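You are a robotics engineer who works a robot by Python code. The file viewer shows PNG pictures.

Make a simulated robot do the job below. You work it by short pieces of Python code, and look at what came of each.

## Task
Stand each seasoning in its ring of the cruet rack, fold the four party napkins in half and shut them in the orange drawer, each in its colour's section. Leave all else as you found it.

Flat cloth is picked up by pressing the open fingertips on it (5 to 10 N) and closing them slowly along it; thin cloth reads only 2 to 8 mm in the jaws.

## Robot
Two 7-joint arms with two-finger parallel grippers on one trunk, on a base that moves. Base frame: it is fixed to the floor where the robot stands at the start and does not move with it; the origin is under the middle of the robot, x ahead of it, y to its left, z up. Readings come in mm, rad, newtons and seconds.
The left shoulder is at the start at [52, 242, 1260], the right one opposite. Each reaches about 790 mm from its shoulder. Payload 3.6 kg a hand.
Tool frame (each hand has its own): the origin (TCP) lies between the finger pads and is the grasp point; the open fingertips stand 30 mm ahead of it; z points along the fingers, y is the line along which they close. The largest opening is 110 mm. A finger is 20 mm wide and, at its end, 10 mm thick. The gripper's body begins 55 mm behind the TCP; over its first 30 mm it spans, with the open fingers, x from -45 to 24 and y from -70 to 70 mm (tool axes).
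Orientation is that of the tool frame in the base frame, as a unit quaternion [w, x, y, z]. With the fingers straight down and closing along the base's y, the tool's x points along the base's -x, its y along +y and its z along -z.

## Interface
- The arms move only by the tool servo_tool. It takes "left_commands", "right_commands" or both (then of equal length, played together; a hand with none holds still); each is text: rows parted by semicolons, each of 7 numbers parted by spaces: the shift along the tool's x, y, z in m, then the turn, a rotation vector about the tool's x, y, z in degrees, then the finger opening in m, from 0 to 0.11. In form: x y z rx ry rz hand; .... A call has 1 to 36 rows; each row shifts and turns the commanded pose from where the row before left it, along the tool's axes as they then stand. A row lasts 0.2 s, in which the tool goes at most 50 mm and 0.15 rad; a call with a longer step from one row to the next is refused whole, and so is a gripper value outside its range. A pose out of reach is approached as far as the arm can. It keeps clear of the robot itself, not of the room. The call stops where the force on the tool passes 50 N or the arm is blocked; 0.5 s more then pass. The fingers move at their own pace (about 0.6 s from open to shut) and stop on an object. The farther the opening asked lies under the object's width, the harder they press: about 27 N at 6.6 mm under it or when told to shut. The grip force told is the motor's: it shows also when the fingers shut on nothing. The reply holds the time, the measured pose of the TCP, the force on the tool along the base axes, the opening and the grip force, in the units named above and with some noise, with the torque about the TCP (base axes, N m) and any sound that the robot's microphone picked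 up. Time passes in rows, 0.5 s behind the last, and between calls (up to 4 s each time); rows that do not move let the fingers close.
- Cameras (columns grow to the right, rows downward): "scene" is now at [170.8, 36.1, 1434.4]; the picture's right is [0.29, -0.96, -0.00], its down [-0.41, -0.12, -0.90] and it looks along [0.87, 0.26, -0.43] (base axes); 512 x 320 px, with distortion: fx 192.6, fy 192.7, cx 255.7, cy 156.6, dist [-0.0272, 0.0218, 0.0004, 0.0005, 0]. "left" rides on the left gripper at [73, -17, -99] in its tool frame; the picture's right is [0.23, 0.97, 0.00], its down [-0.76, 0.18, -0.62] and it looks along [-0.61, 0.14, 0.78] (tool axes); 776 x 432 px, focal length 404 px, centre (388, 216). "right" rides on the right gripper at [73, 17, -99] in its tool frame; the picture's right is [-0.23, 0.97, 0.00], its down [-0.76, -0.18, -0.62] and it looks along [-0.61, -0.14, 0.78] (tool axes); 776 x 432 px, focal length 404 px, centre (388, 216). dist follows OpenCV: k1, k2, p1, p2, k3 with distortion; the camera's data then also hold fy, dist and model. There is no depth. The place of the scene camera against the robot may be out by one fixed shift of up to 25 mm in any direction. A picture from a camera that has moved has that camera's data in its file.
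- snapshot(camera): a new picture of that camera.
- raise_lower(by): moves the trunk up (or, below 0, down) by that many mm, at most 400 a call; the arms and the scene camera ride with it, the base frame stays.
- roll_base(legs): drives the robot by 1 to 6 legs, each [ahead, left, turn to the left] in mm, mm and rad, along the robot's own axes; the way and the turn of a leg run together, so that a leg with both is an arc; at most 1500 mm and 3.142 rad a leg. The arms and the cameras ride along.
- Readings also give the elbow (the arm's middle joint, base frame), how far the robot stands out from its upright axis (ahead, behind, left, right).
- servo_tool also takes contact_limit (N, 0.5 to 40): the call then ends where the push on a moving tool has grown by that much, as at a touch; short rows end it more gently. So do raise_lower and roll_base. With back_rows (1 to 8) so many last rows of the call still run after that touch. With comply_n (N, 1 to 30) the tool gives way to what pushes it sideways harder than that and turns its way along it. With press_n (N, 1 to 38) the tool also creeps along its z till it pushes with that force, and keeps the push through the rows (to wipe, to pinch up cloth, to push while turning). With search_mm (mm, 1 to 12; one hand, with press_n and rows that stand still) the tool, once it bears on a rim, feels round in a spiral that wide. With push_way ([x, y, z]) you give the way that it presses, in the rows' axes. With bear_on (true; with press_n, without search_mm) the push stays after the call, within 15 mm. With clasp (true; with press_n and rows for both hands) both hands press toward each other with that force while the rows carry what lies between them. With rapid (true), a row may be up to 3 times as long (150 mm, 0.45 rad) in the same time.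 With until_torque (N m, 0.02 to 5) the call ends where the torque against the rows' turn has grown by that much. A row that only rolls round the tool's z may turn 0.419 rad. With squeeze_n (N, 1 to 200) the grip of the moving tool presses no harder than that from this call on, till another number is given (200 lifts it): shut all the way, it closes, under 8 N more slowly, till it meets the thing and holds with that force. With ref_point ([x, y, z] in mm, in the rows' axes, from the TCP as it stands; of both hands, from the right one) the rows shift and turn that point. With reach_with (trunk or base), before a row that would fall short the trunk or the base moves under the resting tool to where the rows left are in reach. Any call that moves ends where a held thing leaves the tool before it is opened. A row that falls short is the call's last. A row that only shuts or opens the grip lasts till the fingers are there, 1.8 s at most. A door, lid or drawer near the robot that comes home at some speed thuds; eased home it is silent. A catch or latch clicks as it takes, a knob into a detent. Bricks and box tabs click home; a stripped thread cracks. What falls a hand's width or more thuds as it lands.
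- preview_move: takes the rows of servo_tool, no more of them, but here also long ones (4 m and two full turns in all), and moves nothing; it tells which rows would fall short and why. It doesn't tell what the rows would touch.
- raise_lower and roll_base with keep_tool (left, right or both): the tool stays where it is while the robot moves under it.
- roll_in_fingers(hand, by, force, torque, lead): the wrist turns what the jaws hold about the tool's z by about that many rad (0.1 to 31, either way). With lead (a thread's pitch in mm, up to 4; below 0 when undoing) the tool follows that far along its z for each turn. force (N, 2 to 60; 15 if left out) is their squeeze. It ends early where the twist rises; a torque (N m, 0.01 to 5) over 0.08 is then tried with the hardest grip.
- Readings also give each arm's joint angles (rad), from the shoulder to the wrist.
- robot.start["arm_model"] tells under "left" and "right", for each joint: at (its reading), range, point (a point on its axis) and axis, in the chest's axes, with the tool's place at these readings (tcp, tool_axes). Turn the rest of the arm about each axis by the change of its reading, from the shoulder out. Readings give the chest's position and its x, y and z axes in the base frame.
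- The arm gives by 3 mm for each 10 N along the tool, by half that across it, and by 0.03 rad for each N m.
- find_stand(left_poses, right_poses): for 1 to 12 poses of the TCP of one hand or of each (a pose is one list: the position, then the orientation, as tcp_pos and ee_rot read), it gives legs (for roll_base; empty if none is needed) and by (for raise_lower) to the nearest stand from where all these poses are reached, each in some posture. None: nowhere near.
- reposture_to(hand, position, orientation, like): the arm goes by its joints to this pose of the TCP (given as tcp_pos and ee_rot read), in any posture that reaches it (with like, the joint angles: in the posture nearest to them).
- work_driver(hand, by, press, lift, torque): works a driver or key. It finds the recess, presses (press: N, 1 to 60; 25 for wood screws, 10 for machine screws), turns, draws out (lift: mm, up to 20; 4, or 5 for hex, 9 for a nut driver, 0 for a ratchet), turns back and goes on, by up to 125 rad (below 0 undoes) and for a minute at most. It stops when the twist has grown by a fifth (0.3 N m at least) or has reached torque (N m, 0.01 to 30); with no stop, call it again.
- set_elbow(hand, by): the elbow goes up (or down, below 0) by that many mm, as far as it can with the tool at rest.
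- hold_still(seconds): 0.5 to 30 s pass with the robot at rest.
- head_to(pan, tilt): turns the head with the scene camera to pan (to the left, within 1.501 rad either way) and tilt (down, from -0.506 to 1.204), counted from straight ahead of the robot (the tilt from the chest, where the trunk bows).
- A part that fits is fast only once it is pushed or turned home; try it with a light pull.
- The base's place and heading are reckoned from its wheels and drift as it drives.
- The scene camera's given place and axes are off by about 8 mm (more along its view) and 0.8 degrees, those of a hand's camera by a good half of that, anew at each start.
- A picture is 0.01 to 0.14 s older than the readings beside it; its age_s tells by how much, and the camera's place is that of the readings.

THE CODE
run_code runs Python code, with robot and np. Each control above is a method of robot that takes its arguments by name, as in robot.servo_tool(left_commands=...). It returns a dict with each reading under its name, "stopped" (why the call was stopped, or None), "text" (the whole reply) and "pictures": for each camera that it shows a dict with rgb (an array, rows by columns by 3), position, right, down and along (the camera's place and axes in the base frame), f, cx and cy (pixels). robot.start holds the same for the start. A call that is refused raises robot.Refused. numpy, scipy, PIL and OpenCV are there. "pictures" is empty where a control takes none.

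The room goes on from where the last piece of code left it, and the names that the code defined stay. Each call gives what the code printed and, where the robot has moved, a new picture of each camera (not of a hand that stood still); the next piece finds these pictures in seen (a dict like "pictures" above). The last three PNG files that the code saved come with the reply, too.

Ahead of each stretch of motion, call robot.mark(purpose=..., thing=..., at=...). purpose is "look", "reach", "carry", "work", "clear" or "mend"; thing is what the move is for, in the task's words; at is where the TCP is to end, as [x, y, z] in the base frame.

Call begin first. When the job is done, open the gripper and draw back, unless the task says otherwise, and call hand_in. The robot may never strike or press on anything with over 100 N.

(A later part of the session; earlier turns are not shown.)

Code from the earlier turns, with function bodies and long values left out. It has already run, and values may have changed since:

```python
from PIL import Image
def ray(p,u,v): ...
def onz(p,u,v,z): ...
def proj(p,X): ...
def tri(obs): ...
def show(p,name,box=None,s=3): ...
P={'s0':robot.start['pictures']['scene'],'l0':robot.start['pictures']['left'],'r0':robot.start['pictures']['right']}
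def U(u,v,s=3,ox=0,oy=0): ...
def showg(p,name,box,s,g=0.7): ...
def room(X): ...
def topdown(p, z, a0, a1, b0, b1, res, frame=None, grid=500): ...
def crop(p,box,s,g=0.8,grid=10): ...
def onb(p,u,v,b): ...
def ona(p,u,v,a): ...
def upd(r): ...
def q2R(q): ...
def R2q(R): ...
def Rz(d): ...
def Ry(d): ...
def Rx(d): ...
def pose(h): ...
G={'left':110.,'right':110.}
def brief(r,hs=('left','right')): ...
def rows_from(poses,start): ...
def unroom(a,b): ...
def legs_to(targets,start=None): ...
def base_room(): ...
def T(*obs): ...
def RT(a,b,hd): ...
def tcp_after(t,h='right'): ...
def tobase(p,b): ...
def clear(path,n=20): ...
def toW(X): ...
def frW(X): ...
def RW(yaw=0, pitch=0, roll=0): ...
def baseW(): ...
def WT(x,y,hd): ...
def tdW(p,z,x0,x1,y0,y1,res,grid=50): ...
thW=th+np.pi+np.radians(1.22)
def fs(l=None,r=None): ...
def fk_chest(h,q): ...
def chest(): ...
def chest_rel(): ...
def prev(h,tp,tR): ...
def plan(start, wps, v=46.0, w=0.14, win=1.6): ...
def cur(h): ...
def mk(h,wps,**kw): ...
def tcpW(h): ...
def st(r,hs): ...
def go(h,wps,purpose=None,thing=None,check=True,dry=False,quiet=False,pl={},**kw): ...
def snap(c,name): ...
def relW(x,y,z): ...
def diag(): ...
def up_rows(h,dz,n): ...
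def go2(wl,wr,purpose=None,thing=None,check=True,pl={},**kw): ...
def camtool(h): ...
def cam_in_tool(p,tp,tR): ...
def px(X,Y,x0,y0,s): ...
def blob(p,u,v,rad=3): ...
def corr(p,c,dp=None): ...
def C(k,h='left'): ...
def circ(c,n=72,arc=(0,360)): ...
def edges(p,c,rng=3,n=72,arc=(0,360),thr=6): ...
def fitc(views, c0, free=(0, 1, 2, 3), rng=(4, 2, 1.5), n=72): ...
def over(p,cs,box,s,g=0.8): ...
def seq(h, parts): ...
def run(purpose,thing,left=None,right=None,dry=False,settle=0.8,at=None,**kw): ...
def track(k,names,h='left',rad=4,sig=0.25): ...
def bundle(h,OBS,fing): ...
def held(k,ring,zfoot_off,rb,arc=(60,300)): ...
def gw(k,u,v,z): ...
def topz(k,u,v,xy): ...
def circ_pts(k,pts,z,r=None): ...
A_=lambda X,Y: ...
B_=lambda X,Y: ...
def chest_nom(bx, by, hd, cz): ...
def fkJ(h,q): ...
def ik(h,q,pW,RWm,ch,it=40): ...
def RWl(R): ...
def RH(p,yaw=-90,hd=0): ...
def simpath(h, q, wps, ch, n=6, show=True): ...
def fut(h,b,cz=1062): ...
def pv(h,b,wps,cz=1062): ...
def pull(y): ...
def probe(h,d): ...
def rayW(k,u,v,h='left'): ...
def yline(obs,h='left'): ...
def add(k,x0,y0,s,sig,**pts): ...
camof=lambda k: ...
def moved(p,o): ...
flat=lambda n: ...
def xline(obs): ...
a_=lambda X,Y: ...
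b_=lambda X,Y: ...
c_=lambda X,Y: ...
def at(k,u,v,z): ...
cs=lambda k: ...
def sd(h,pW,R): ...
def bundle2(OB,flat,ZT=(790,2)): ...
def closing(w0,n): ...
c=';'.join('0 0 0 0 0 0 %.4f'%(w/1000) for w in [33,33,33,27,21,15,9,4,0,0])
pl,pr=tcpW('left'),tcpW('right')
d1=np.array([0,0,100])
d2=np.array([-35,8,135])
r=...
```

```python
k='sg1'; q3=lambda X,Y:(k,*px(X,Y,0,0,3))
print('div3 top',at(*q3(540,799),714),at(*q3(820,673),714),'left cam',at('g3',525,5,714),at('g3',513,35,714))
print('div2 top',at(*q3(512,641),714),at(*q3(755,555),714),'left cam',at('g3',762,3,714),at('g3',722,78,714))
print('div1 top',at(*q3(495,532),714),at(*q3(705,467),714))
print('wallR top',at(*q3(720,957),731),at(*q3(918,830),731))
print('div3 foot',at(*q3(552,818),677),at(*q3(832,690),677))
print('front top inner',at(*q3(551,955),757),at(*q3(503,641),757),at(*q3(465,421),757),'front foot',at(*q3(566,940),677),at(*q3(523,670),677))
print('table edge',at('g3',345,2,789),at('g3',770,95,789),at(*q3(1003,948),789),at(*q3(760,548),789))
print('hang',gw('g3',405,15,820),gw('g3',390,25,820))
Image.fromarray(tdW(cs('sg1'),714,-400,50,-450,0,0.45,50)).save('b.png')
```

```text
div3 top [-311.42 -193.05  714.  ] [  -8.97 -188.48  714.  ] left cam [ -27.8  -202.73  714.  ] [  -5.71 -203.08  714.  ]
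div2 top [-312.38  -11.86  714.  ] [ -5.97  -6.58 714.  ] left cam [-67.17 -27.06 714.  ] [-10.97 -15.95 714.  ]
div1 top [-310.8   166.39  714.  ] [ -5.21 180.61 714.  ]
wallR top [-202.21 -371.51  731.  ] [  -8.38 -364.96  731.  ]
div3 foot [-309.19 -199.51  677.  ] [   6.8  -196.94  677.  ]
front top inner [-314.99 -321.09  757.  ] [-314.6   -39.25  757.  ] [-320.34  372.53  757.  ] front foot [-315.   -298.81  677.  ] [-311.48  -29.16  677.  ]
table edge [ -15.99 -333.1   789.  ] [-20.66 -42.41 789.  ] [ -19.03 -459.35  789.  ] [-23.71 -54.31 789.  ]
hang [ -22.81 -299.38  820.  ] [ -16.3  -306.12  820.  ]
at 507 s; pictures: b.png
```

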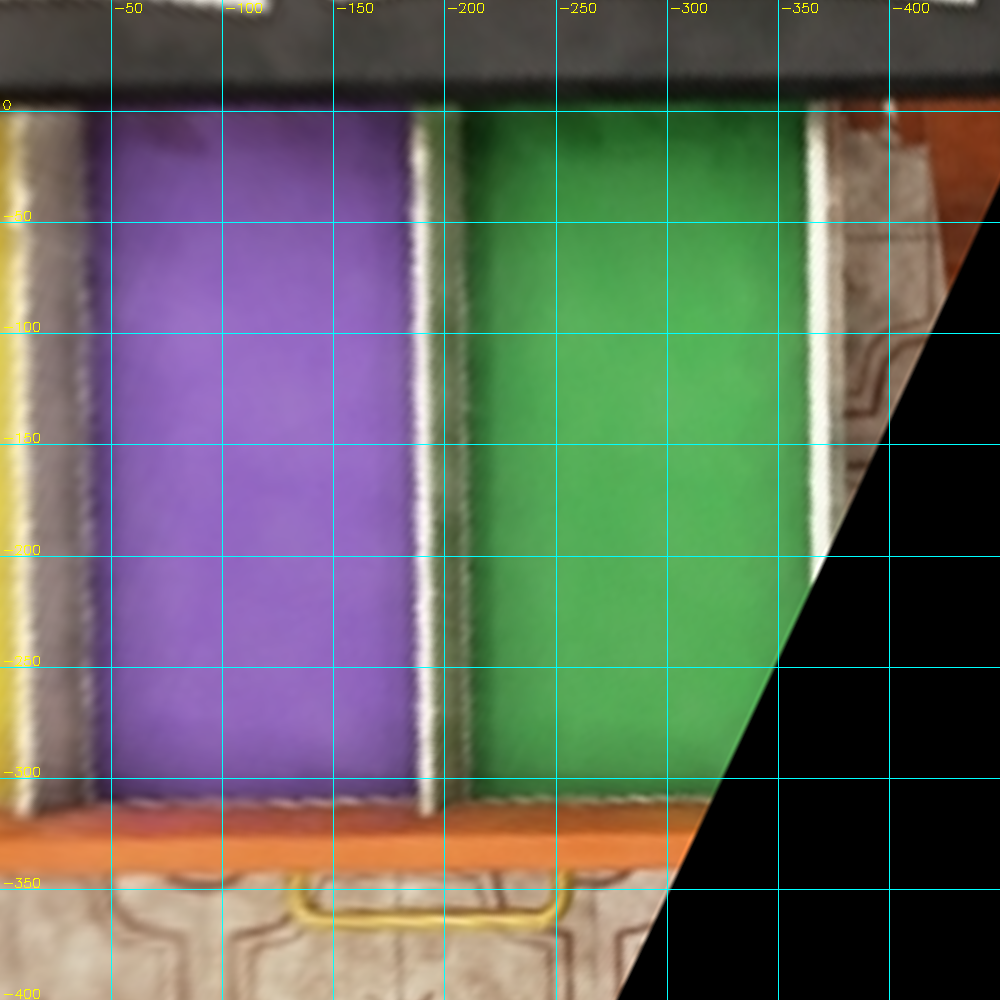

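```python
X,e=tri([(cs('sg3'),*px(478,621,200,120,5)),(cs('g3'),390,24)]); print(toW(X),e)
X,e=tri([(cs('sg3'),*px(466,612,200,120,5)),(cs('g3'),406,14)]); print(toW(X),e)
def tip(p,R): return np.array(p,float)-30*RWl(R)[:,2]
AX=0.8
def lay_wps(h,pts,xl=-276,sp=212.5):
    # pts: (y of tips, z of tips, roll, pitch, speed, opening)
    out=[]
    for y,z,roll,pit,v,g in pts:
        R=RW(AX,pit if h=='right' else pit*0.5,roll); x=xl+(0 if h=='left' else sp)
        out.append((tip([x,y+(x-xl)*np.tan(np.radians(AX)),z],R),R,g,v))
    return out
print(RWl(RW(0,0,10))[:,2],RWl(RW(0,10,0))[:,2])
for h in('left','right'):
    w=lay_wps(h,[(-215,915,0,0,40,0),(-209,795,0,8,30,0),(-320,686,10,10,20,0)]); print(h,[sd(h,*x[:2]) for x in w])
```

```text
[ -17.15 -304.51  813.83] [2.2, 2.2]
[ -23.52 -298.43  818.45] [0.6, 0.6]
[ 0.    0.17 -0.98] [ 0.17  0.   -0.98]
left [311, 338, 334]
right [439, 476, 411]
at 507 s; pictures: none, as the robot has not moved
```

```python
pts=[(-212,917,0,0,36,0),(-208,797,0,8,28,0)]
r=run('carry','green napkin',left=[('m',lay_wps('left',pts),dict(win=2))],right=[('m',lay_wps('right',pts),dict(win=2))],settle=0.5)
snap('scene','sg4'); snap('left','g4'); snap('right','rg4'); show(P['sg4'],'a.png',(120,120,380,320),5)
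```

```text
15 rows, 4.7 s | None
t 511.8 stopped: None baseW [-237.91 -597.44   64.82]
  left W [-279.73 -207.07  825.1 ] yaw,roll,pitch [0.6  0.05 4.39] F [0.49 0.63 0.2 ] w 2.4 gf 3.6 
    q [0.719, 0.714, -1.023, 2.147, 1.656, -2.162, 0.789] elbW [-535.95 -220.27 1029.4 ]
  right W [ -67.6  -205.28  827.1 ] yaw,roll,pitch [ 0.76 -0.33  8.26] F [-1.06 -0.06  0.4 ] w 2.3 gf 8.0 
    q [1.37, 0.194, -1.707, 1.511, -2.463, 1.745, -1.176] elbW [ 161.71 -388.7  1129.  ]
  >> left_mean force: [-0.65, -0.1, 0.0]
  >> right_mean force: [0.46, 0.01, -0.12]
at 512 s; pictures: scene, right, left, a.png
```

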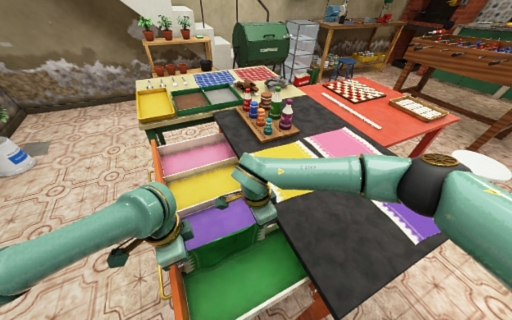

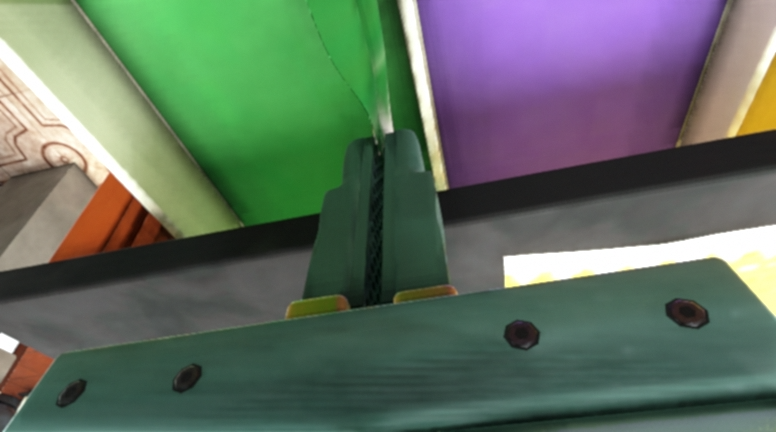

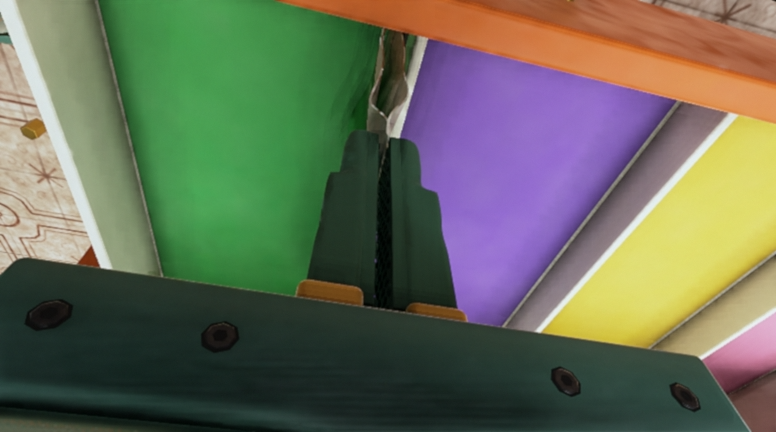

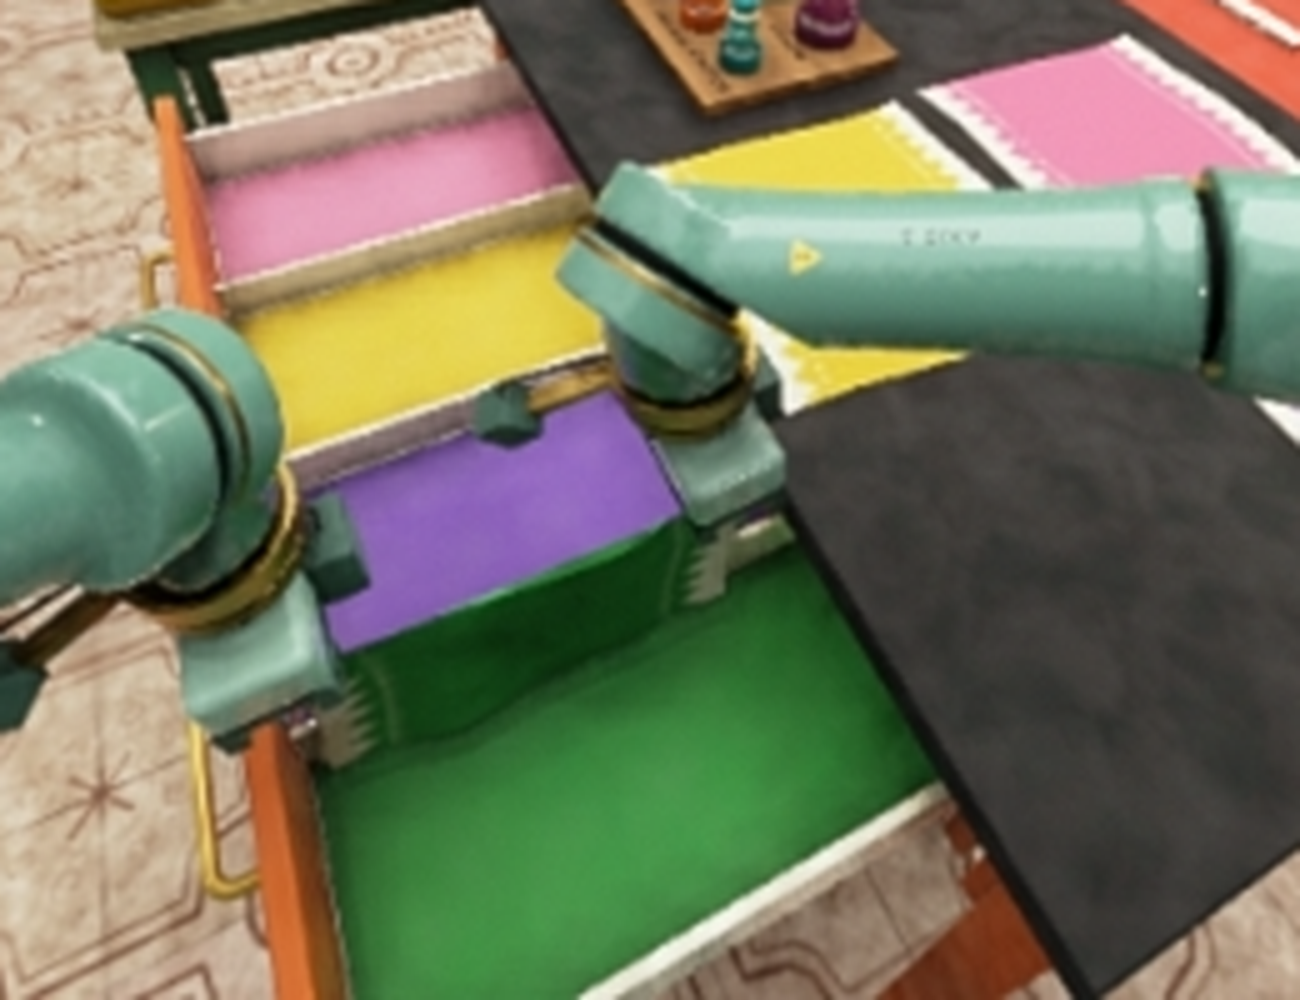

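```python
for z in (672,677,682): print(z,'wall foot',at('g4',104,3,z),at('g4',162,275,z),at('rg4',75,3,z),at('rg4',243,226,z),'div2 foot',at('g4',503,324,z),at('g4',675,102,z),at('rg4',677,145,z),at('rg4',726,3,z))
print('wall top inner',at('g4',8,3,731),at('g4',110,266,731),at('rg4',3,42,731),at('rg4',175,238,731))
print('div3 top',at('g4',422,38,714),at('g4',396,133,714),at('rg4',407,3,714),at('rg4',442,188,714))
print('div2 top',at('g4',537,330,714),at('g4',732,114,714),at('rg4',734,133,714))
print('panel top inner',at('g4',285,3,757),at('g4',772,122,757),'table edge',at('rg4',5,298,789),at('rg4',770,162,789))
print('div2 top line',xline([('g4',537,330),('g4',732,114),('rg4',734,133),b_(205,130)])[0])
```

```text
672 wall foot [-253.13 -366.08  672.  ] [  -2.57 -365.21  672.  ] [-109.53 -368.65  672.  ] [  83.77 -367.26  672.  ] div2 foot [-11.06 -10.14 672.  ] [-281.56  -14.92  672.  ] [ 75.93  -8.7  672.  ] [-28.09 -11.77 672.  ]
677 wall foot [-255.25 -363.18  677.  ] [  -9.77 -362.33  677.  ] [-110.5  -364.87  677.  ] [  78.8  -363.51  677.  ] div2 foot [-18.09 -14.45 677.  ] [-283.1   -19.14  677.  ] [ 71.13 -12.36 677.  ] [-30.75 -15.38 677.  ]
682 wall foot [-257.38 -360.28  682.  ] [ -16.97 -359.45  682.  ] [-111.47 -361.08  682.  ] [  73.83 -359.75  682.  ] div2 foot [-25.12 -18.76 682.  ] [-284.65  -23.35  682.  ] [ 66.32 -16.03 682.  ] [-33.4  -18.98 682.  ]
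wall top inner [-267.87 -372.4   731.  ] [ -88.54 -366.88  731.  ] [-114.1  -367.36  731.  ] [  25.59 -374.57  731.  ]
div3 top [-292.71 -192.75  714.  ] [-237.98 -191.44  714.  ] [ -83.87 -188.75  714.  ] [  37.97 -186.99  714.  ]
div2 top [-69.18 -11.99 714.  ] [-296.26  -15.2   714.  ] [ 33.72  -7.86 714.  ]
panel top inner [-305.85 -251.59  757.  ] [-310.36  -38.86  757.  ] table edge [  -7.7  -437.49  789.  ] [-18.2  -54.28 789.  ]
div2 top line [ -7.2  709.34]
at 512 s; pictures: none, as the robot has not moved
```

```python
def lay_wps(h,pts,xl=-272,sp=212.5):
    out=[]
    for y,z,roll,pit,v,g in pts:
        R=RW(AX,pit if h=='right' else 0,roll); x=xl+(0 if h=='left' else sp)
        out.append((tip([x,y+(x-xl)*np.tan(np.radians(AX)),z],R),R,g,v))
    return out
pts=[(-222,783,2,5,16,0),(-275,735,7,6,16,0),(-322,686,11,6,16,0)]
r=run('carry','green napkin',left=[('m',lay_wps('left',pts),dict(win=2))],right=[('m',lay_wps('right',pts),dict(win=2))],settle=0.5)
snap('scene','sg5'); snap('left','g5'); snap('right','rg5'); show(P['sg5'],'a.png',(120,120,380,320),5)
```

```text
13 rows, 4.2 s | None
t 516.5 stopped: None baseW [-237.91 -597.44   64.82]
  left W [-273.12 -326.84  716.9 ] yaw,roll,pitch [ 0.53 11.08 -0.05] F [ 0.96 -0.23  0.6 ] w 2.4 gf 3.7 
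    q [0.25, 0.482, -1.152, 2.124, 0.927, -2.232, 0.866] elbW [-520.68 -340.93  942.1 ]
  right W [ -62.62 -324.05  715.3 ] yaw,roll,pitch [ 0.51 10.58  5.99] F [0.14 0.02 0.  ] w 2.3 gf 8.2 
    q [1.272, 0.353, -2.107, 1.873, -2.8, 1.34, -0.499] elbW [ 197.31 -433.05 1090.7 ]
  >> left_mean force: [0.29, 0.1, 0.31]
  >> right_mean force: [0.13, 0.37, -0.12]
at 516 s; pictures: scene, right, left, a.png
```

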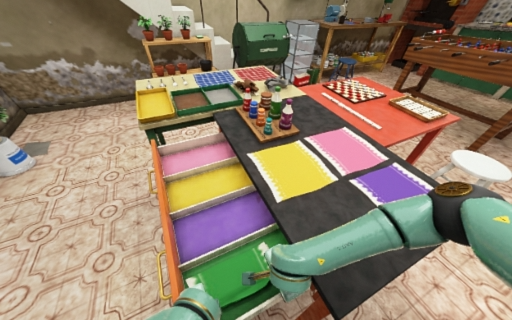

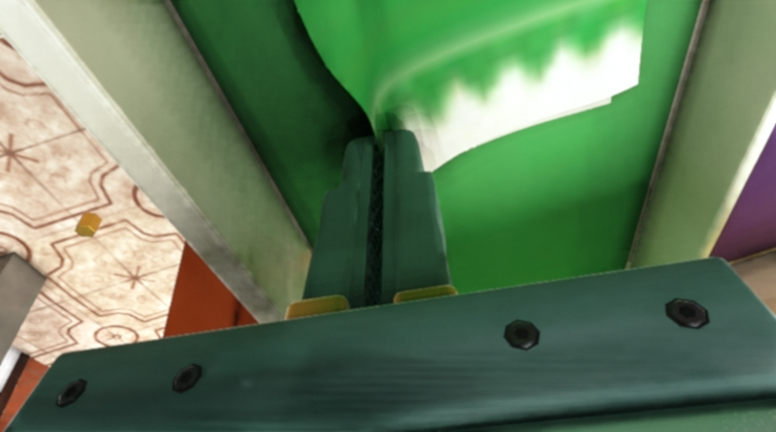

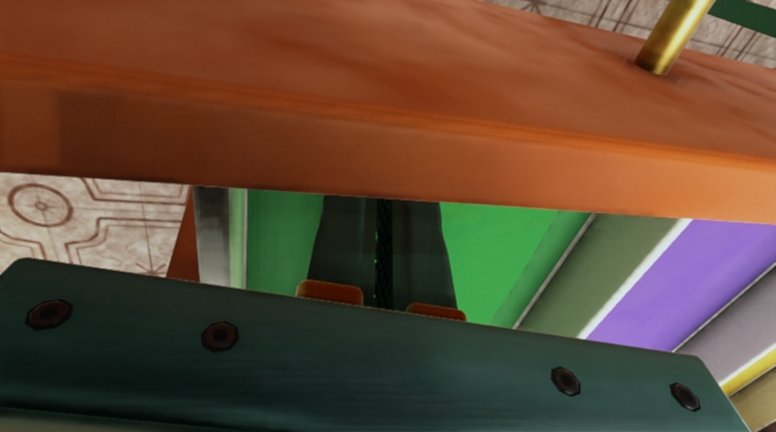

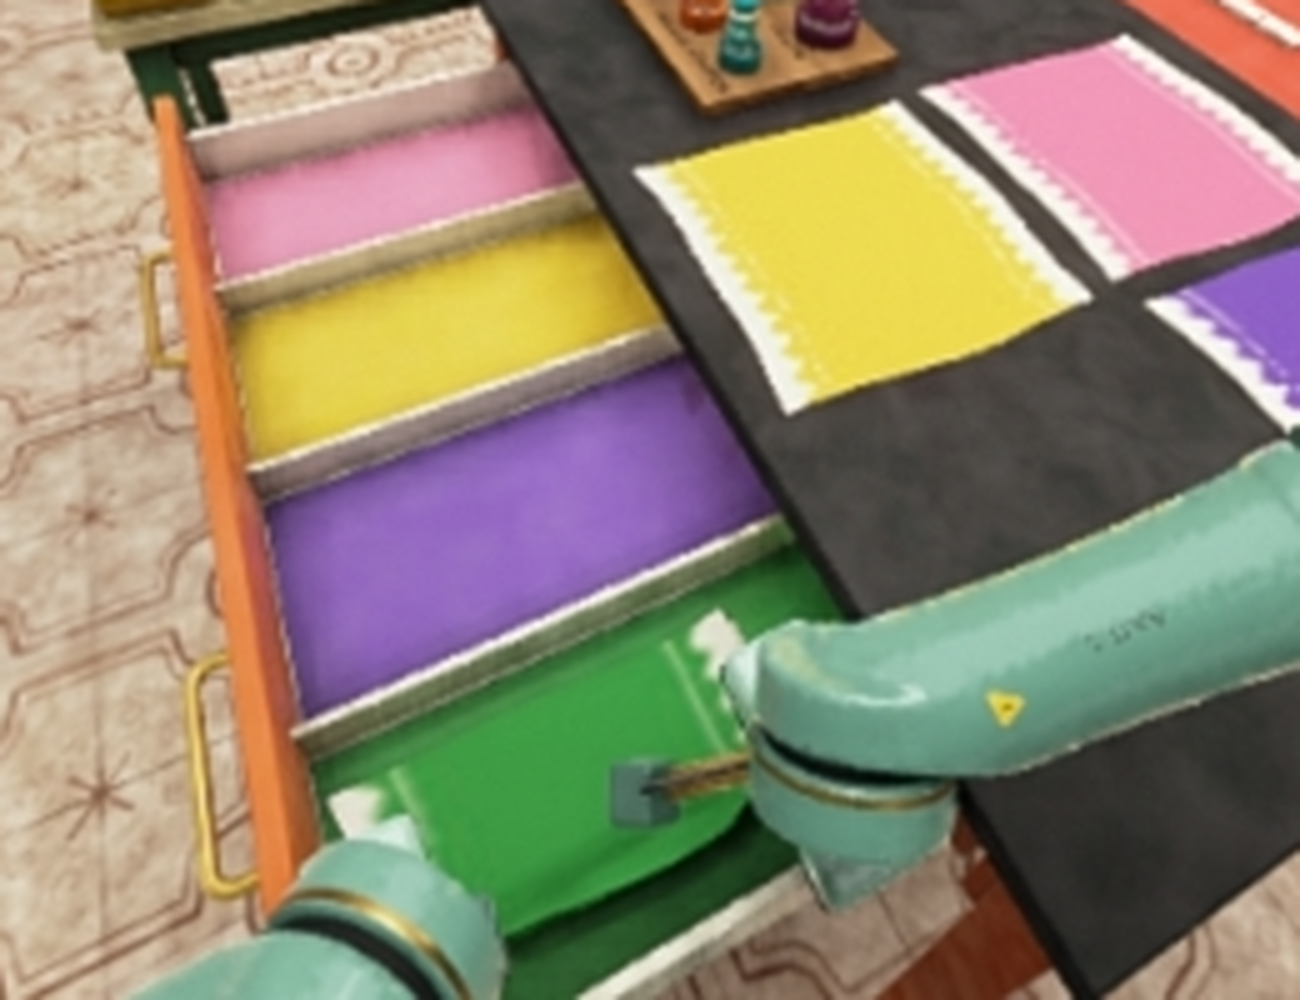

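```python
pl,pr=tcpW('left'),tcpW('right')
L=[('g',[10,18]),('m',[(pl+[0,-6,8],None,18,8),(pl+[0,-2,60],None,18,25),([-215,-275,900],RW(0),44,40)])]
Rr=[('g',[10,18]),('m',[(pr+[0,-6,8],None,18,8),(pr+[-3,-2,60],None,18,25),([-62,-320,860],RW(0),18,40),([250,-315,870],None,90,46),([330,-314,845],None,90,30)])]
r=run('clear','green napkin',left=L,right=Rr,settle=0.5)
snap('scene','sg6'); snap('left','g6'); snap('right','rg6'); show(P['sg6'],'a.png',(120,120,380,320),5)
```

```text
19 rows, 5.2 s | None
t 522.2 stopped: None baseW [-237.91 -597.44   64.82]
  left W [-214.26 -275.91  899.  ] yaw,roll,pitch [ 0.2  -0.33 -0.11] F [-0.56 -0.07 -0.2 ] w 43.9 gf 0.0 
    q [1.068, 0.438, -1.272, 2.189, 2.112, -2.485, 1.443] elbW [-424.1  -170.63 1062.7 ]
  right W [ 331.24 -314.01  842.4 ] yaw,roll,pitch [ 0.09  0.29 -0.14] F [-0.61  0.35  0.6 ] w 90.4 gf 0.1 
    q [1.569, 0.941, -1.97, 1.222, -1.768, 1.286, -2.124] elbW [ 310.21 -560.7  1192.5 ]
  >> left_mean force: [-0.31, -0.2, -0.08]
  >> right_mean force: [0.02, 0.3, -0.02]
at 522 s; pictures: scene, right, left, a.png
```

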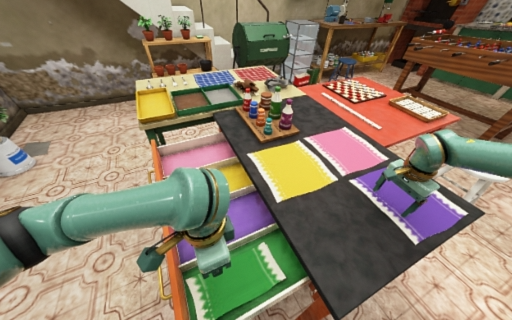

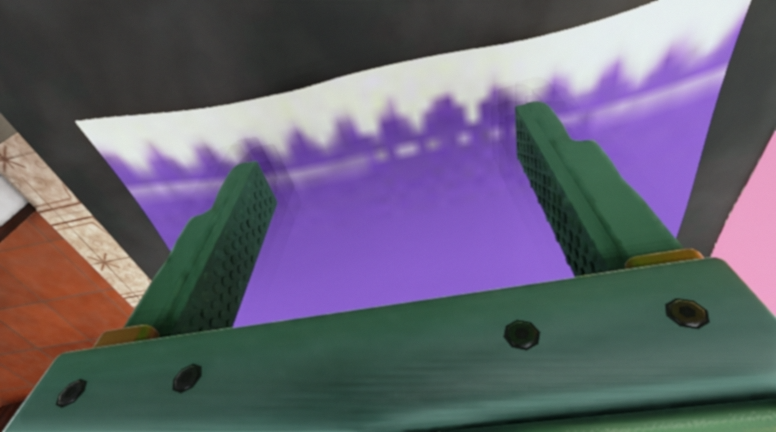

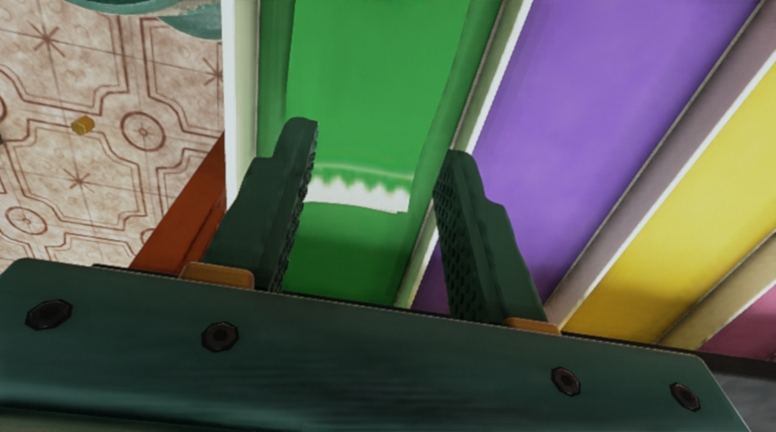

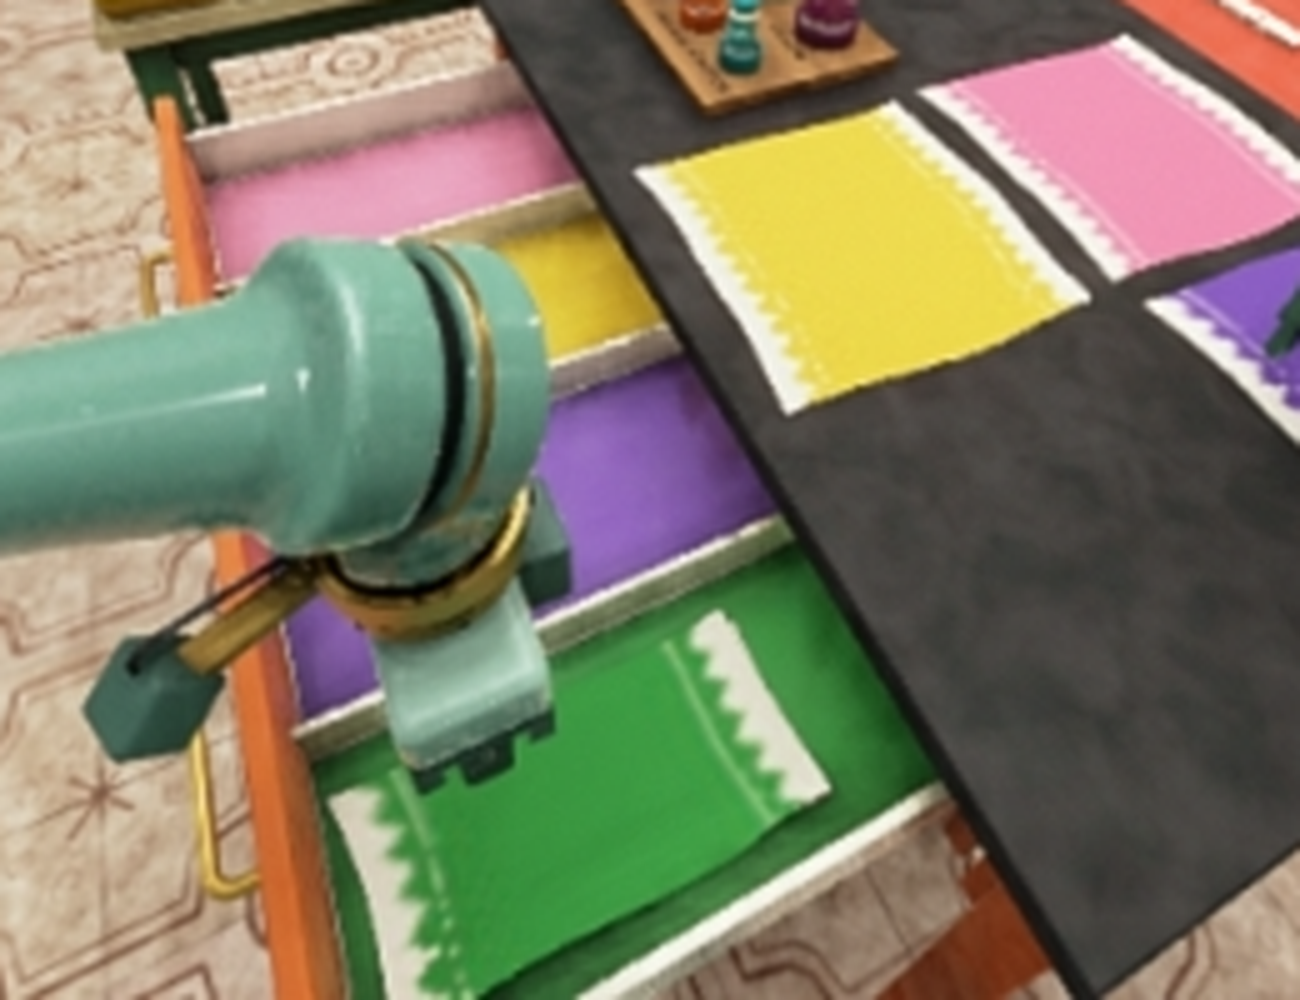

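```python
def slide(h,thing,dW,dz,n,press=6.5,wait=3):
    R=pose(h)[1]; w=G[h]/1000; rows=[]
    tv=lambda v: R.inv().apply(Rz(np.degrees(thW)).apply(v))/1000
    for f in (0.6,0.4): rows.append('%.5f %.5f %.5f 0 0 0 %.4f'%(*tv([0,0,-dz*f]),w))
    rows+=['0 0 0 0 0 0 %.4f'%w]*wait
    s=np.minimum(np.minimum(np.arange(1,n+1),np.arange(n,0,-1))/3.,1); s/=s.sum()
    for f in s: rows.append('%.5f %.5f %.5f 0 0 0 %.4f'%(*tv(np.r_[dW,0]*f),w))
    cmd={h+'_commands':';'.join(rows)}; t=robot.preview_move(**cmd)['text']
    if 'every row is in reach' not in t: print(t); raise RuntimeError('reach')
    robot.mark(purpose='carry',thing=thing,at=[float(v) for v in frW(tcpW(h)+np.r_[dW,-dz])])
    r=upd(robot.servo_tool(**cmd,press_n=press)); st(r,[h]); return r
print(at('rg6',77,121,791),at('rg6',385,68,791),at('rg6',750,3,791))
r=slide('right','purple napkin',[-282,2],14,16)
snap('scene','sp1'); snap('right','rp1')
```

```text
[ 298.42 -436.43  791.  ] [ 305.73 -308.91  791.  ] [ 312.21 -183.37  791.  ]
t 526.8 stopped: None baseW [-237.91 -597.44   64.93]
  right W [  46.91 -312.55  822.2 ] yaw,roll,pitch [0.45 0.22 0.07] F [ 4.24 -0.24  4.5 ] w 90.4 gf 0.2 
    q [1.515, 0.71, -1.957, 1.944, -2.239, 1.337, -1.079] elbW [ 278.76 -495.29 1173.1 ]
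  >> right joints allow a turn about the tool's z of: [4.363, -2.443]
at 527 s; pictures: scene, right
```

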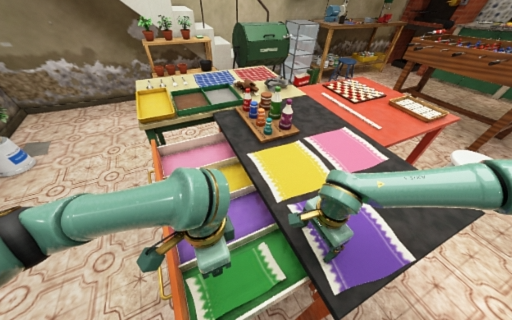

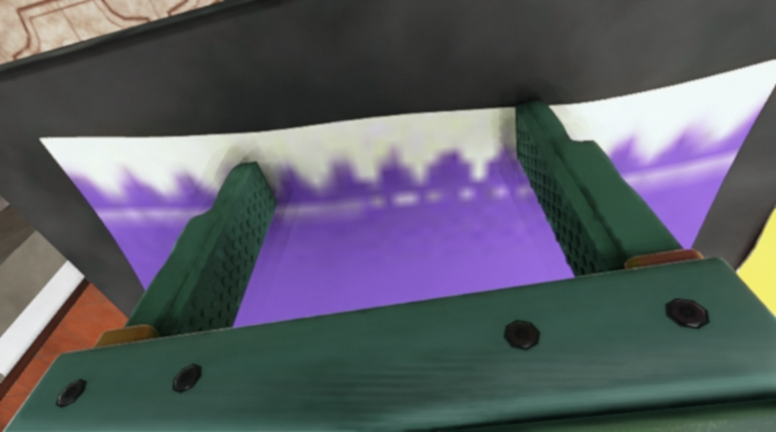

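```python
NR,NL=at('rp1',40,137,791),at('rp1',777,60,791); print(NR,NL,at('rp1',400,116,791),at('sp1',416,260,791),at('sp1',334,296,791),at('sp1',286,205.5,791))
Image.fromarray(tdW(cs('sp1'),791,-60,360,-520,-100,0.5,50)).save('a.png')
```

```text
[  13.25 -432.47  791.  ] [  40.27 -185.56  791.  ] [  33.22 -304.75  791.  ] [ 258.39 -463.33  791.  ] [   4.82 -432.84  791.  ] [  31.88 -183.1   791.  ]
at 527 s; pictures: a.png
```

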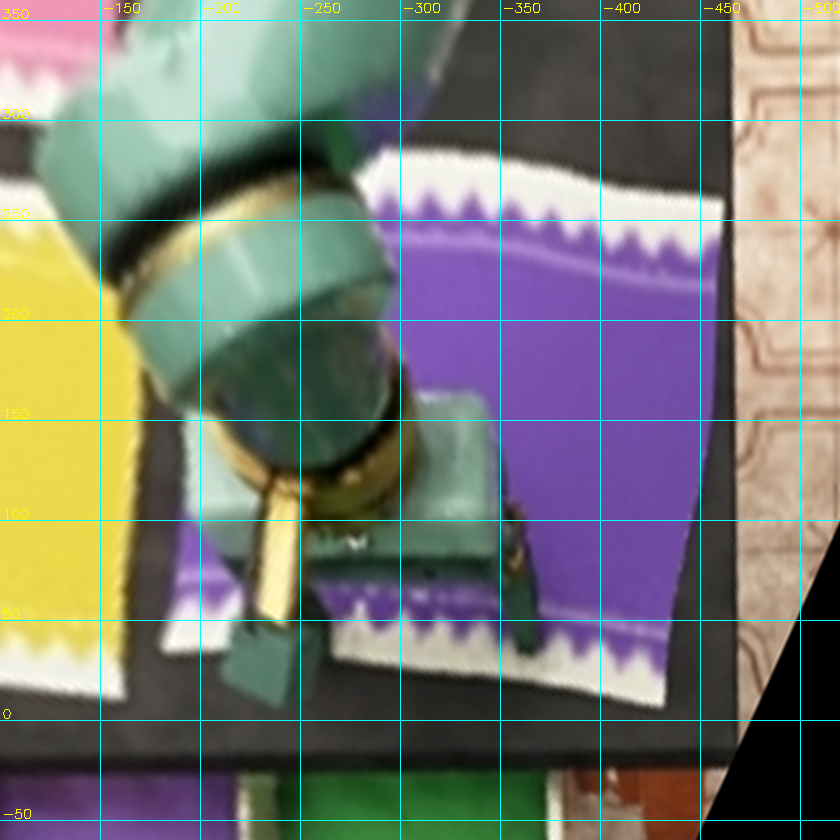

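```python
pr=tcpW('right')
Rr=[('m',[(pr+[0,0,22],None,90,20),([150,-322,856],RW(-4),66,40),([264,-333,848],RW(-6.2),44,40)]),('w',1)]
L=[('w',1),('m',[([-40,-300,880],RW(-4),44,40),([52,-310.5,850],RW(-6.2),44,40)])]
r=run('reach','purple napkin',left=L,right=Rr,settle=0.5)
snap('scene','sp2'); snap('left','p2'); snap('right','rp2');
```

```text
10 rows, 3.6 s | None
t 530.9 stopped: None baseW [-237.91 -597.44   64.82]
  left W [  54.25 -310.9   848.  ] yaw,roll,pitch [-5.92  0.6   0.41] F [-0.22  0.04  1.  ] w 43.9 gf 0.0 
    q [1.075, -0.45, -1.253, 0.895, 1.468, -2.054, 0.677] elbW [-189.87 -299.96 1074.8 ]
  right W [ 266.33 -334.35  843.2 ] yaw,roll,pitch [-6.62 -0.08 -0.14] F [-0.57 -0.57  1.  ] w 44.5 gf 0.1 
    q [1.595, 1.033, -1.974, 1.566, -1.929, 1.288, -1.719] elbW [ 312.66 -585.98 1199.6 ]
  >> left_mean force: [-0.14, 0.11, 0.0]
  >> right_mean force: [0.17, -0.13, -0.17]
at 531 s; pictures: scene, right, left
```

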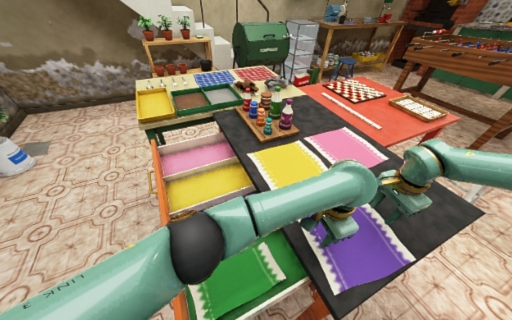

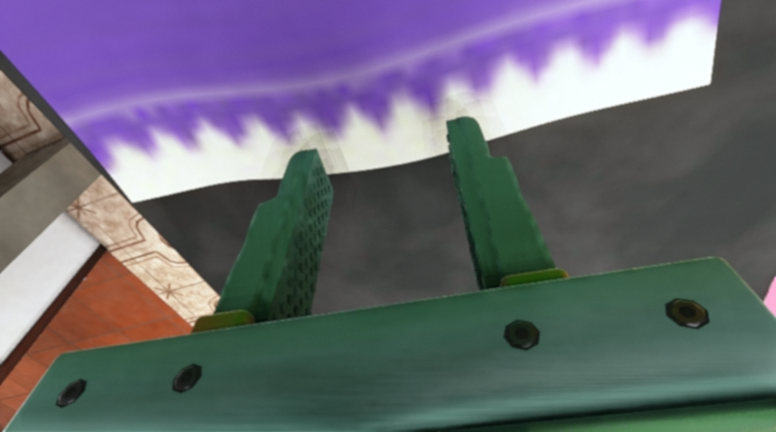

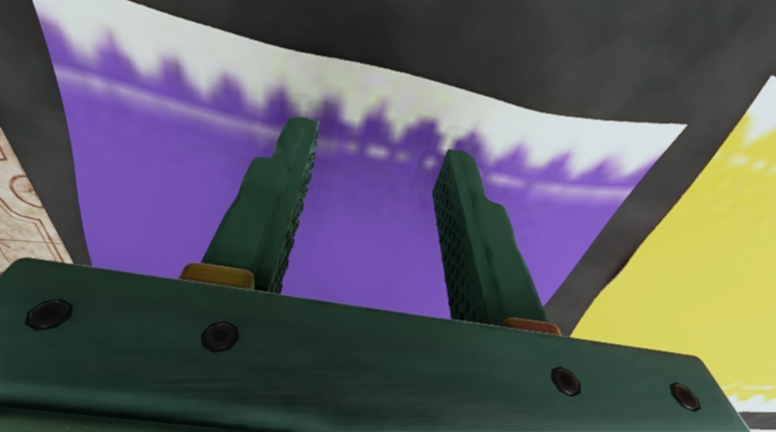

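```python
z=791
FR,FL,FM=at('rp2',133,203,z),at('rp2',710,83,z),at('rp2',385,167,z); NL,NM=at('p2',686,125,z),at('p2',390,68,z)
print(FR,FL,FM,NL,NM,'sides',at('p2',33,3,z),at('p2',75,185,z),at('p2',640,190,z),at('rp2',60,115,z),at('rp2',718,10,z))
def pinch_pts(NL,NR,FL,FR,NM,FM,bias=3.,ins=21.):
    n=(NL+NR)/2; f=(FL+FR)/2; u=(f-n)/np.linalg.norm(f-n); v=np.array([-u[1],u[0],0])
    a=n+u*((NM-n)@u+ins)+v*bias; b=f+u*((FM-f)@u-ins)+v*bias
    return a,b,np.degrees(np.arctan2(u[1],u[0]))
NR=np.array([10.,-433.5,z]); a,b,yw=pinch_pts(NL,NR,FL,FR,NM,FM); print(a,b,yw,np.linalg.norm(b-a))
```

```text
[ 262.31 -462.2   791.  ] [ 289.4  -210.02  791.  ] [ 283.52 -340.78  791.  ] [  39.8  -180.77  791.  ] [  31.62 -307.88  791.  ] sides [  24.85 -432.69  791.  ] [ 102.79 -445.13  791.  ] [  73.84 -182.75  791.  ] [ 215.55 -458.1   791.  ] [ 261.94 -210.86  791.  ]
[  52.82 -307.34  791.  ] [ 263.43 -331.66  791.  ] -6.586502376538515 212.00561498732972
at 531 s; pictures: none, as the robot has not moved
```

```python
def pinch(thing,a,b,yw):
    r=run('reach',thing,left=[('m',[([a[0]+1,a[1],825],RW(yw),44,20)])],right=[('m',[([b[0]+1,b[1],825],RW(yw),44,20)])],settle=0)
    print(tcpW('left'),tcpW('right'))
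    robot.mark(purpose='work',thing=thing+' (pinch the middle line)',at=[float(v) for v in frW([a[0],a[1],821])])
    ws=[44,44,44,44,37,30,23,16,10,4,0,0]
    c=';'.join('0 0 0 0 0 0 %.4f'%(w/1000) for w in ws)
    r=upd(robot.servo_tool(left_commands=c,right_commands=c,press_n=7)); st(r,['left','right'])
    G['left']=G['right']=0; return r
r=pinch('purple napkin',a,b,yw)
```

```text
3 rows, 1.0 s | None
[  53.07 -306.7   825.7 ] [ 264.74 -330.84  828.6 ]
t 539.6 stopped: None baseW [-237.91 -597.44   64.82]
  left W [  50.87 -306.77  822.  ] yaw,roll,pitch [-6.4  -0.15  0.55] F [ 0.95 -0.73  8.4 ] w 2.5 gf 5.8 
    q [1.056, -0.442, -1.293, 0.834, 1.429, -1.937, 0.579] elbW [-193.7  -304.08 1075.8 ]
  right W [ 264.95 -330.25  821.1 ] yaw,roll,pitch [-6.51  0.22  0.06] F [-1.27 -0.66  6.1 ] w 2.8 gf 2.9 
    q [1.532, 0.995, -1.965, 1.518, -1.927, 1.229, -1.698] elbW [ 311.26 -576.68 1187.6 ]
  >> left_mean force: [-0.95, 0.4, 6.49]
  >> right_mean force: [-0.11, 1.01, 6.57]
  >> left joints allow a turn about the tool's z of: [1.92, -0.349]
  >> right joints allow a turn about the tool's z of: [4.712, -1.571]
at 540 s; pictures: scene, right, left
```

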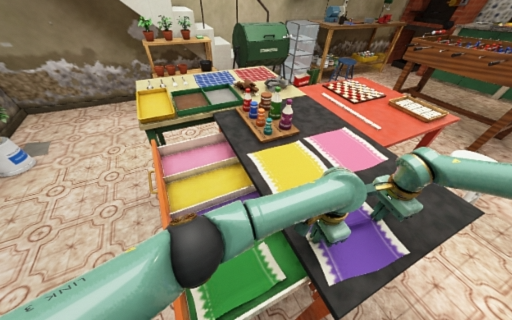

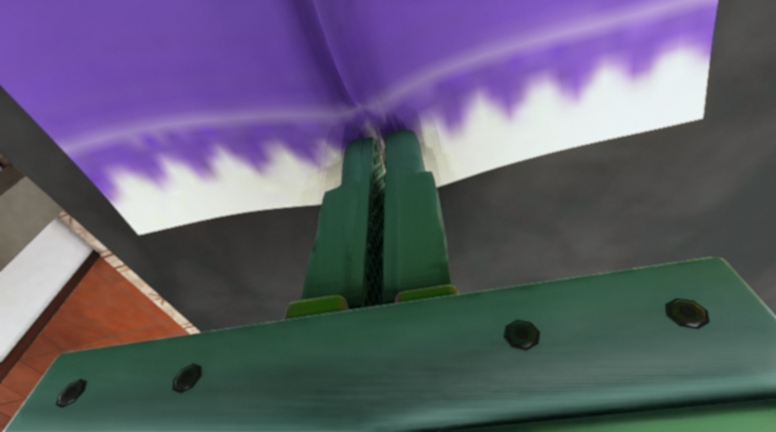

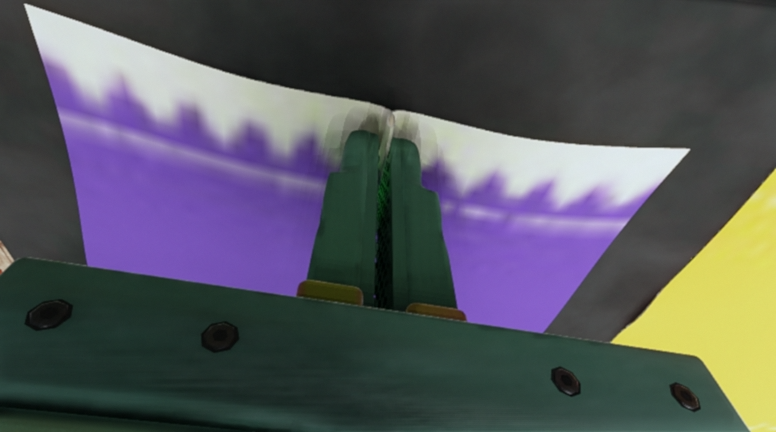

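```python
def lift_carry(thing,pts,dry=False):
    pl,pr=tcpW('left'),tcpW('right'); sp=float(np.linalg.norm((pr-pl)[:2]))-0.5; W_={}
    for h,p in(('left',pl),('right',pr)):
        W_[h]=[('m',[([p[0],p[1],921],None,0,22),([p[0]-30,p[1]+10,954],None,0,26)]+lay_wps(h,pts,sp=sp),dict(win=2.2))]
    # same timing for both hands: stretch each leg to the slower hand
    A={h:W_[h][0][1] for h in W_}; prev={h:(tcpW(h),pose(h)[1]) for h in W_}
    for i in range(len(A['left'])):
        Ls={}
        for h in A:
            p,R,g,v=A[h][i]; R=R if R is not None else prev[h][1]; d=np.linalg.norm(np.array(p)-prev[h][0]); Ls[h]=(d,max(d/v,(prev[h][1].inv()*R).magnitude()/0.13)); prev[h]=(np.array(p),R)
        T=max(v[1] for v in Ls.values())
        for h in A: A[h][i]=(*A[h][i][:3],Ls[h][0]/T)
    print({h:[sd(h,w[0],w[1] if w[1] is not None else RW(0)) for w in A[h]] for h in A},sp)
    return run('carry',thing,left=W_['left'],right=W_['right'],settle=0 if dry else 0.5,dry=dry),sp
r,sp=lift_carry('purple napkin (folded in half)',[(-40,917,24,0,36,0),(-31,797,24,0,28,0)])
snap('scene','sp3'); snap('left','p3'); snap('right','rp3'); show(P['sp3'],'a.png',(120,120,380,320),5)
```

```text
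{'left': [555, 526, 384, 423], 'right': [451, 434, 527, 563]} 214.8588865127233
24 rows, 5.9 s | None
t 546.1 stopped: None baseW [-237.91 -597.44   64.82]
  left W [-270.07  -41.6   829.3 ] yaw,roll,pitch [-0.02 24.17 -1.16] F [ 0.43 -0.59 -0.1 ] w 2.4 gf 6.1 
    q [0.819, 0.606, -0.967, 1.78, 1.175, -2.053, 0.405] elbW [-495.76 -201.17 1030.9 ]
  right W [-56.59 -40.34 820.9 ] yaw,roll,pitch [ 0.43 23.83 -0.06] F [-0.12 -0.16 -0.1 ] w 2.0 gf 26.8 
    q [1.398, -0.002, -1.765, 0.934, -2.194, 1.033, -1.189] elbW [ 105.26 -360.34 1132.7 ]
  >> left_mean force: [0.01, -0.17, -0.51]
  >> right_mean force: [0.33, 0.06, -0.57]
at 546 s; pictures: scene, right, left, a.png
```

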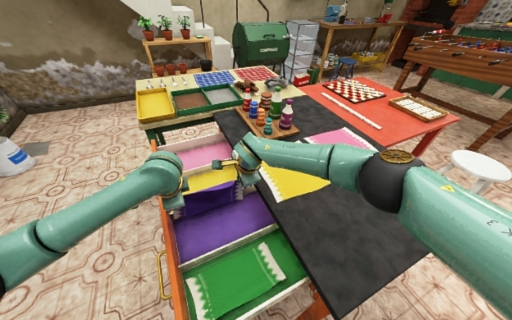

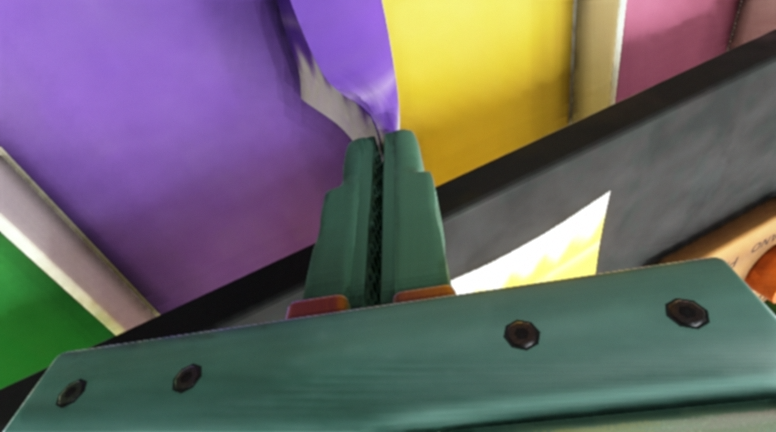

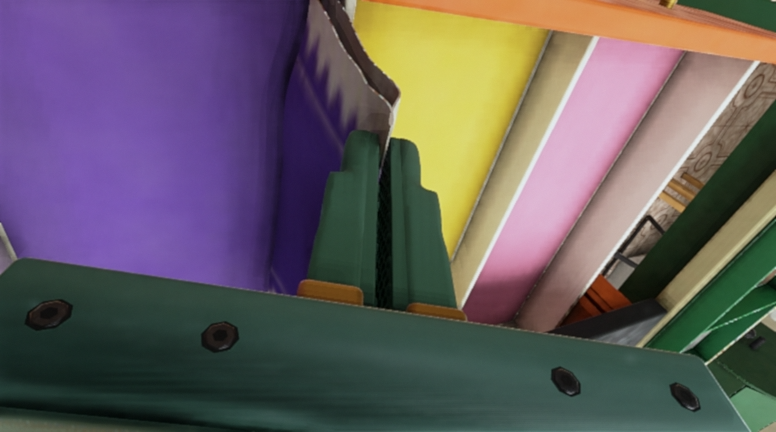

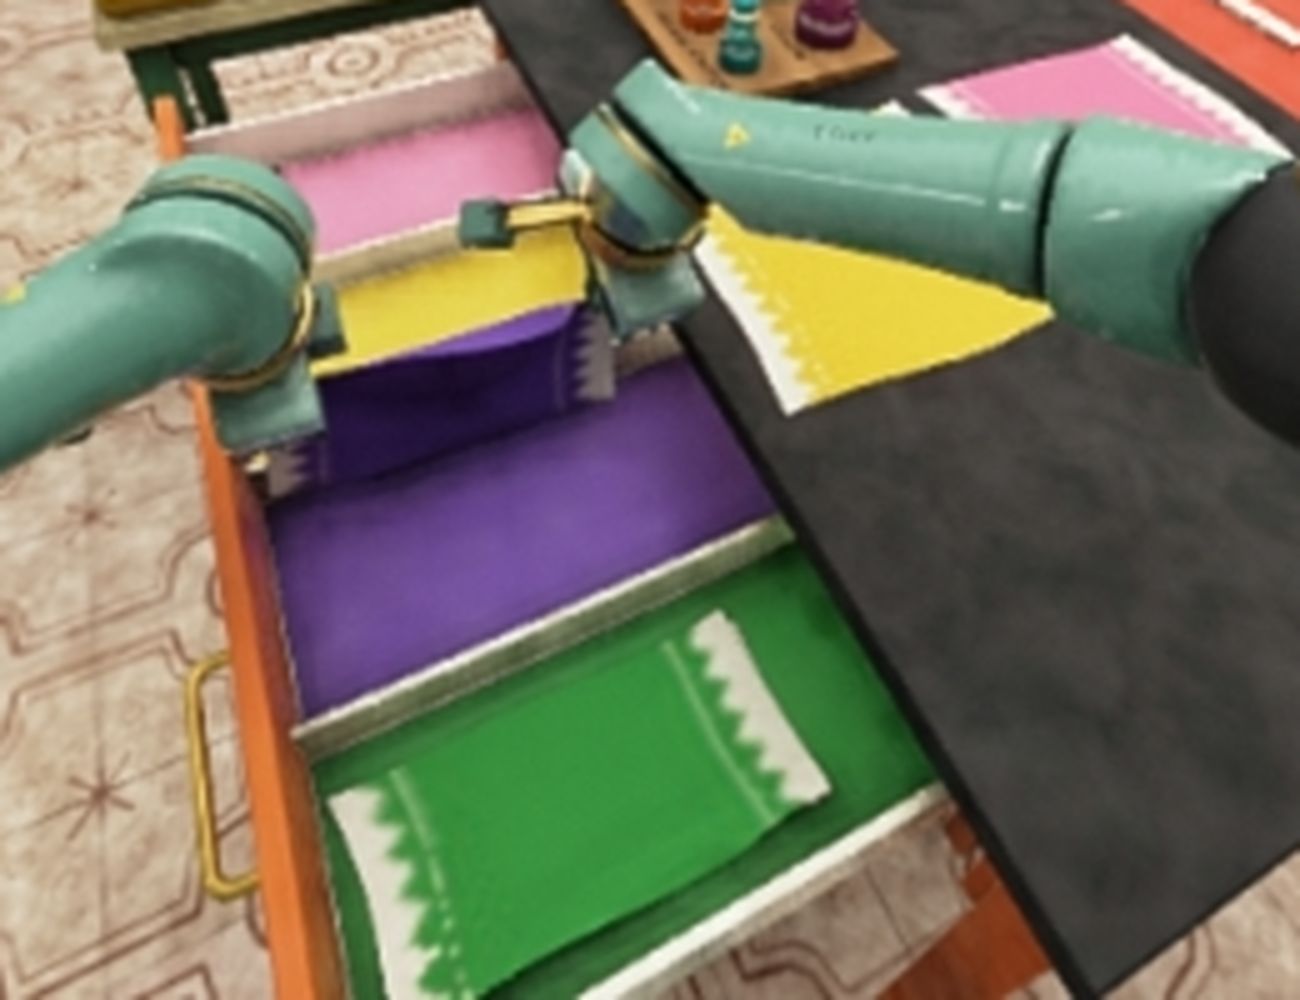

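```python
pts=[(-45,783,23,3,16,0),(-98,735,18,7,16,0),(-145,686,13,8,16,0)]
r=run('carry','purple napkin',left=[('m',lay_wps('left',pts,-273,213.5),dict(win=2))],right=[('m',lay_wps('right',pts,-273,213.5),dict(win=2))],settle=0.5)
snap('scene','sp4'); snap('left','p4'); snap('right','rp4'); show(P['sp4'],'a.png',(120,120,380,320),5)
```

```text
12 rows, 3.3 s | None
t 549.9 stopped: None baseW [-237.91 -597.44   64.82]
  left W [-271.5  -152.63  716.4 ] yaw,roll,pitch [ 0.58 12.85  0.09] F [ 0.94 -0.09  0.3 ] w 2.4 gf 5.7 
    q [0.576, 0.586, -1.056, 1.799, 1.059, -1.876, 0.457] elbW [-510.42 -253.29  991.2 ]
  right W [ -62.91 -147.08  715.6 ] yaw,roll,pitch [ 0.94 12.77  7.79] F [ 0.02 -0.14 -0.1 ] w 2.0 gf 27.0 
    q [1.288, 0.024, -1.977, 1.124, -2.367, 1.138, -0.927] elbW [ 110.42 -378.36 1098.7 ]
  >> left_mean force: [-0.82, -0.26, -0.03]
  >> right_mean force: [0.54, -0.09, 0.14]
at 550 s; pictures: scene, right, left, a.png
```

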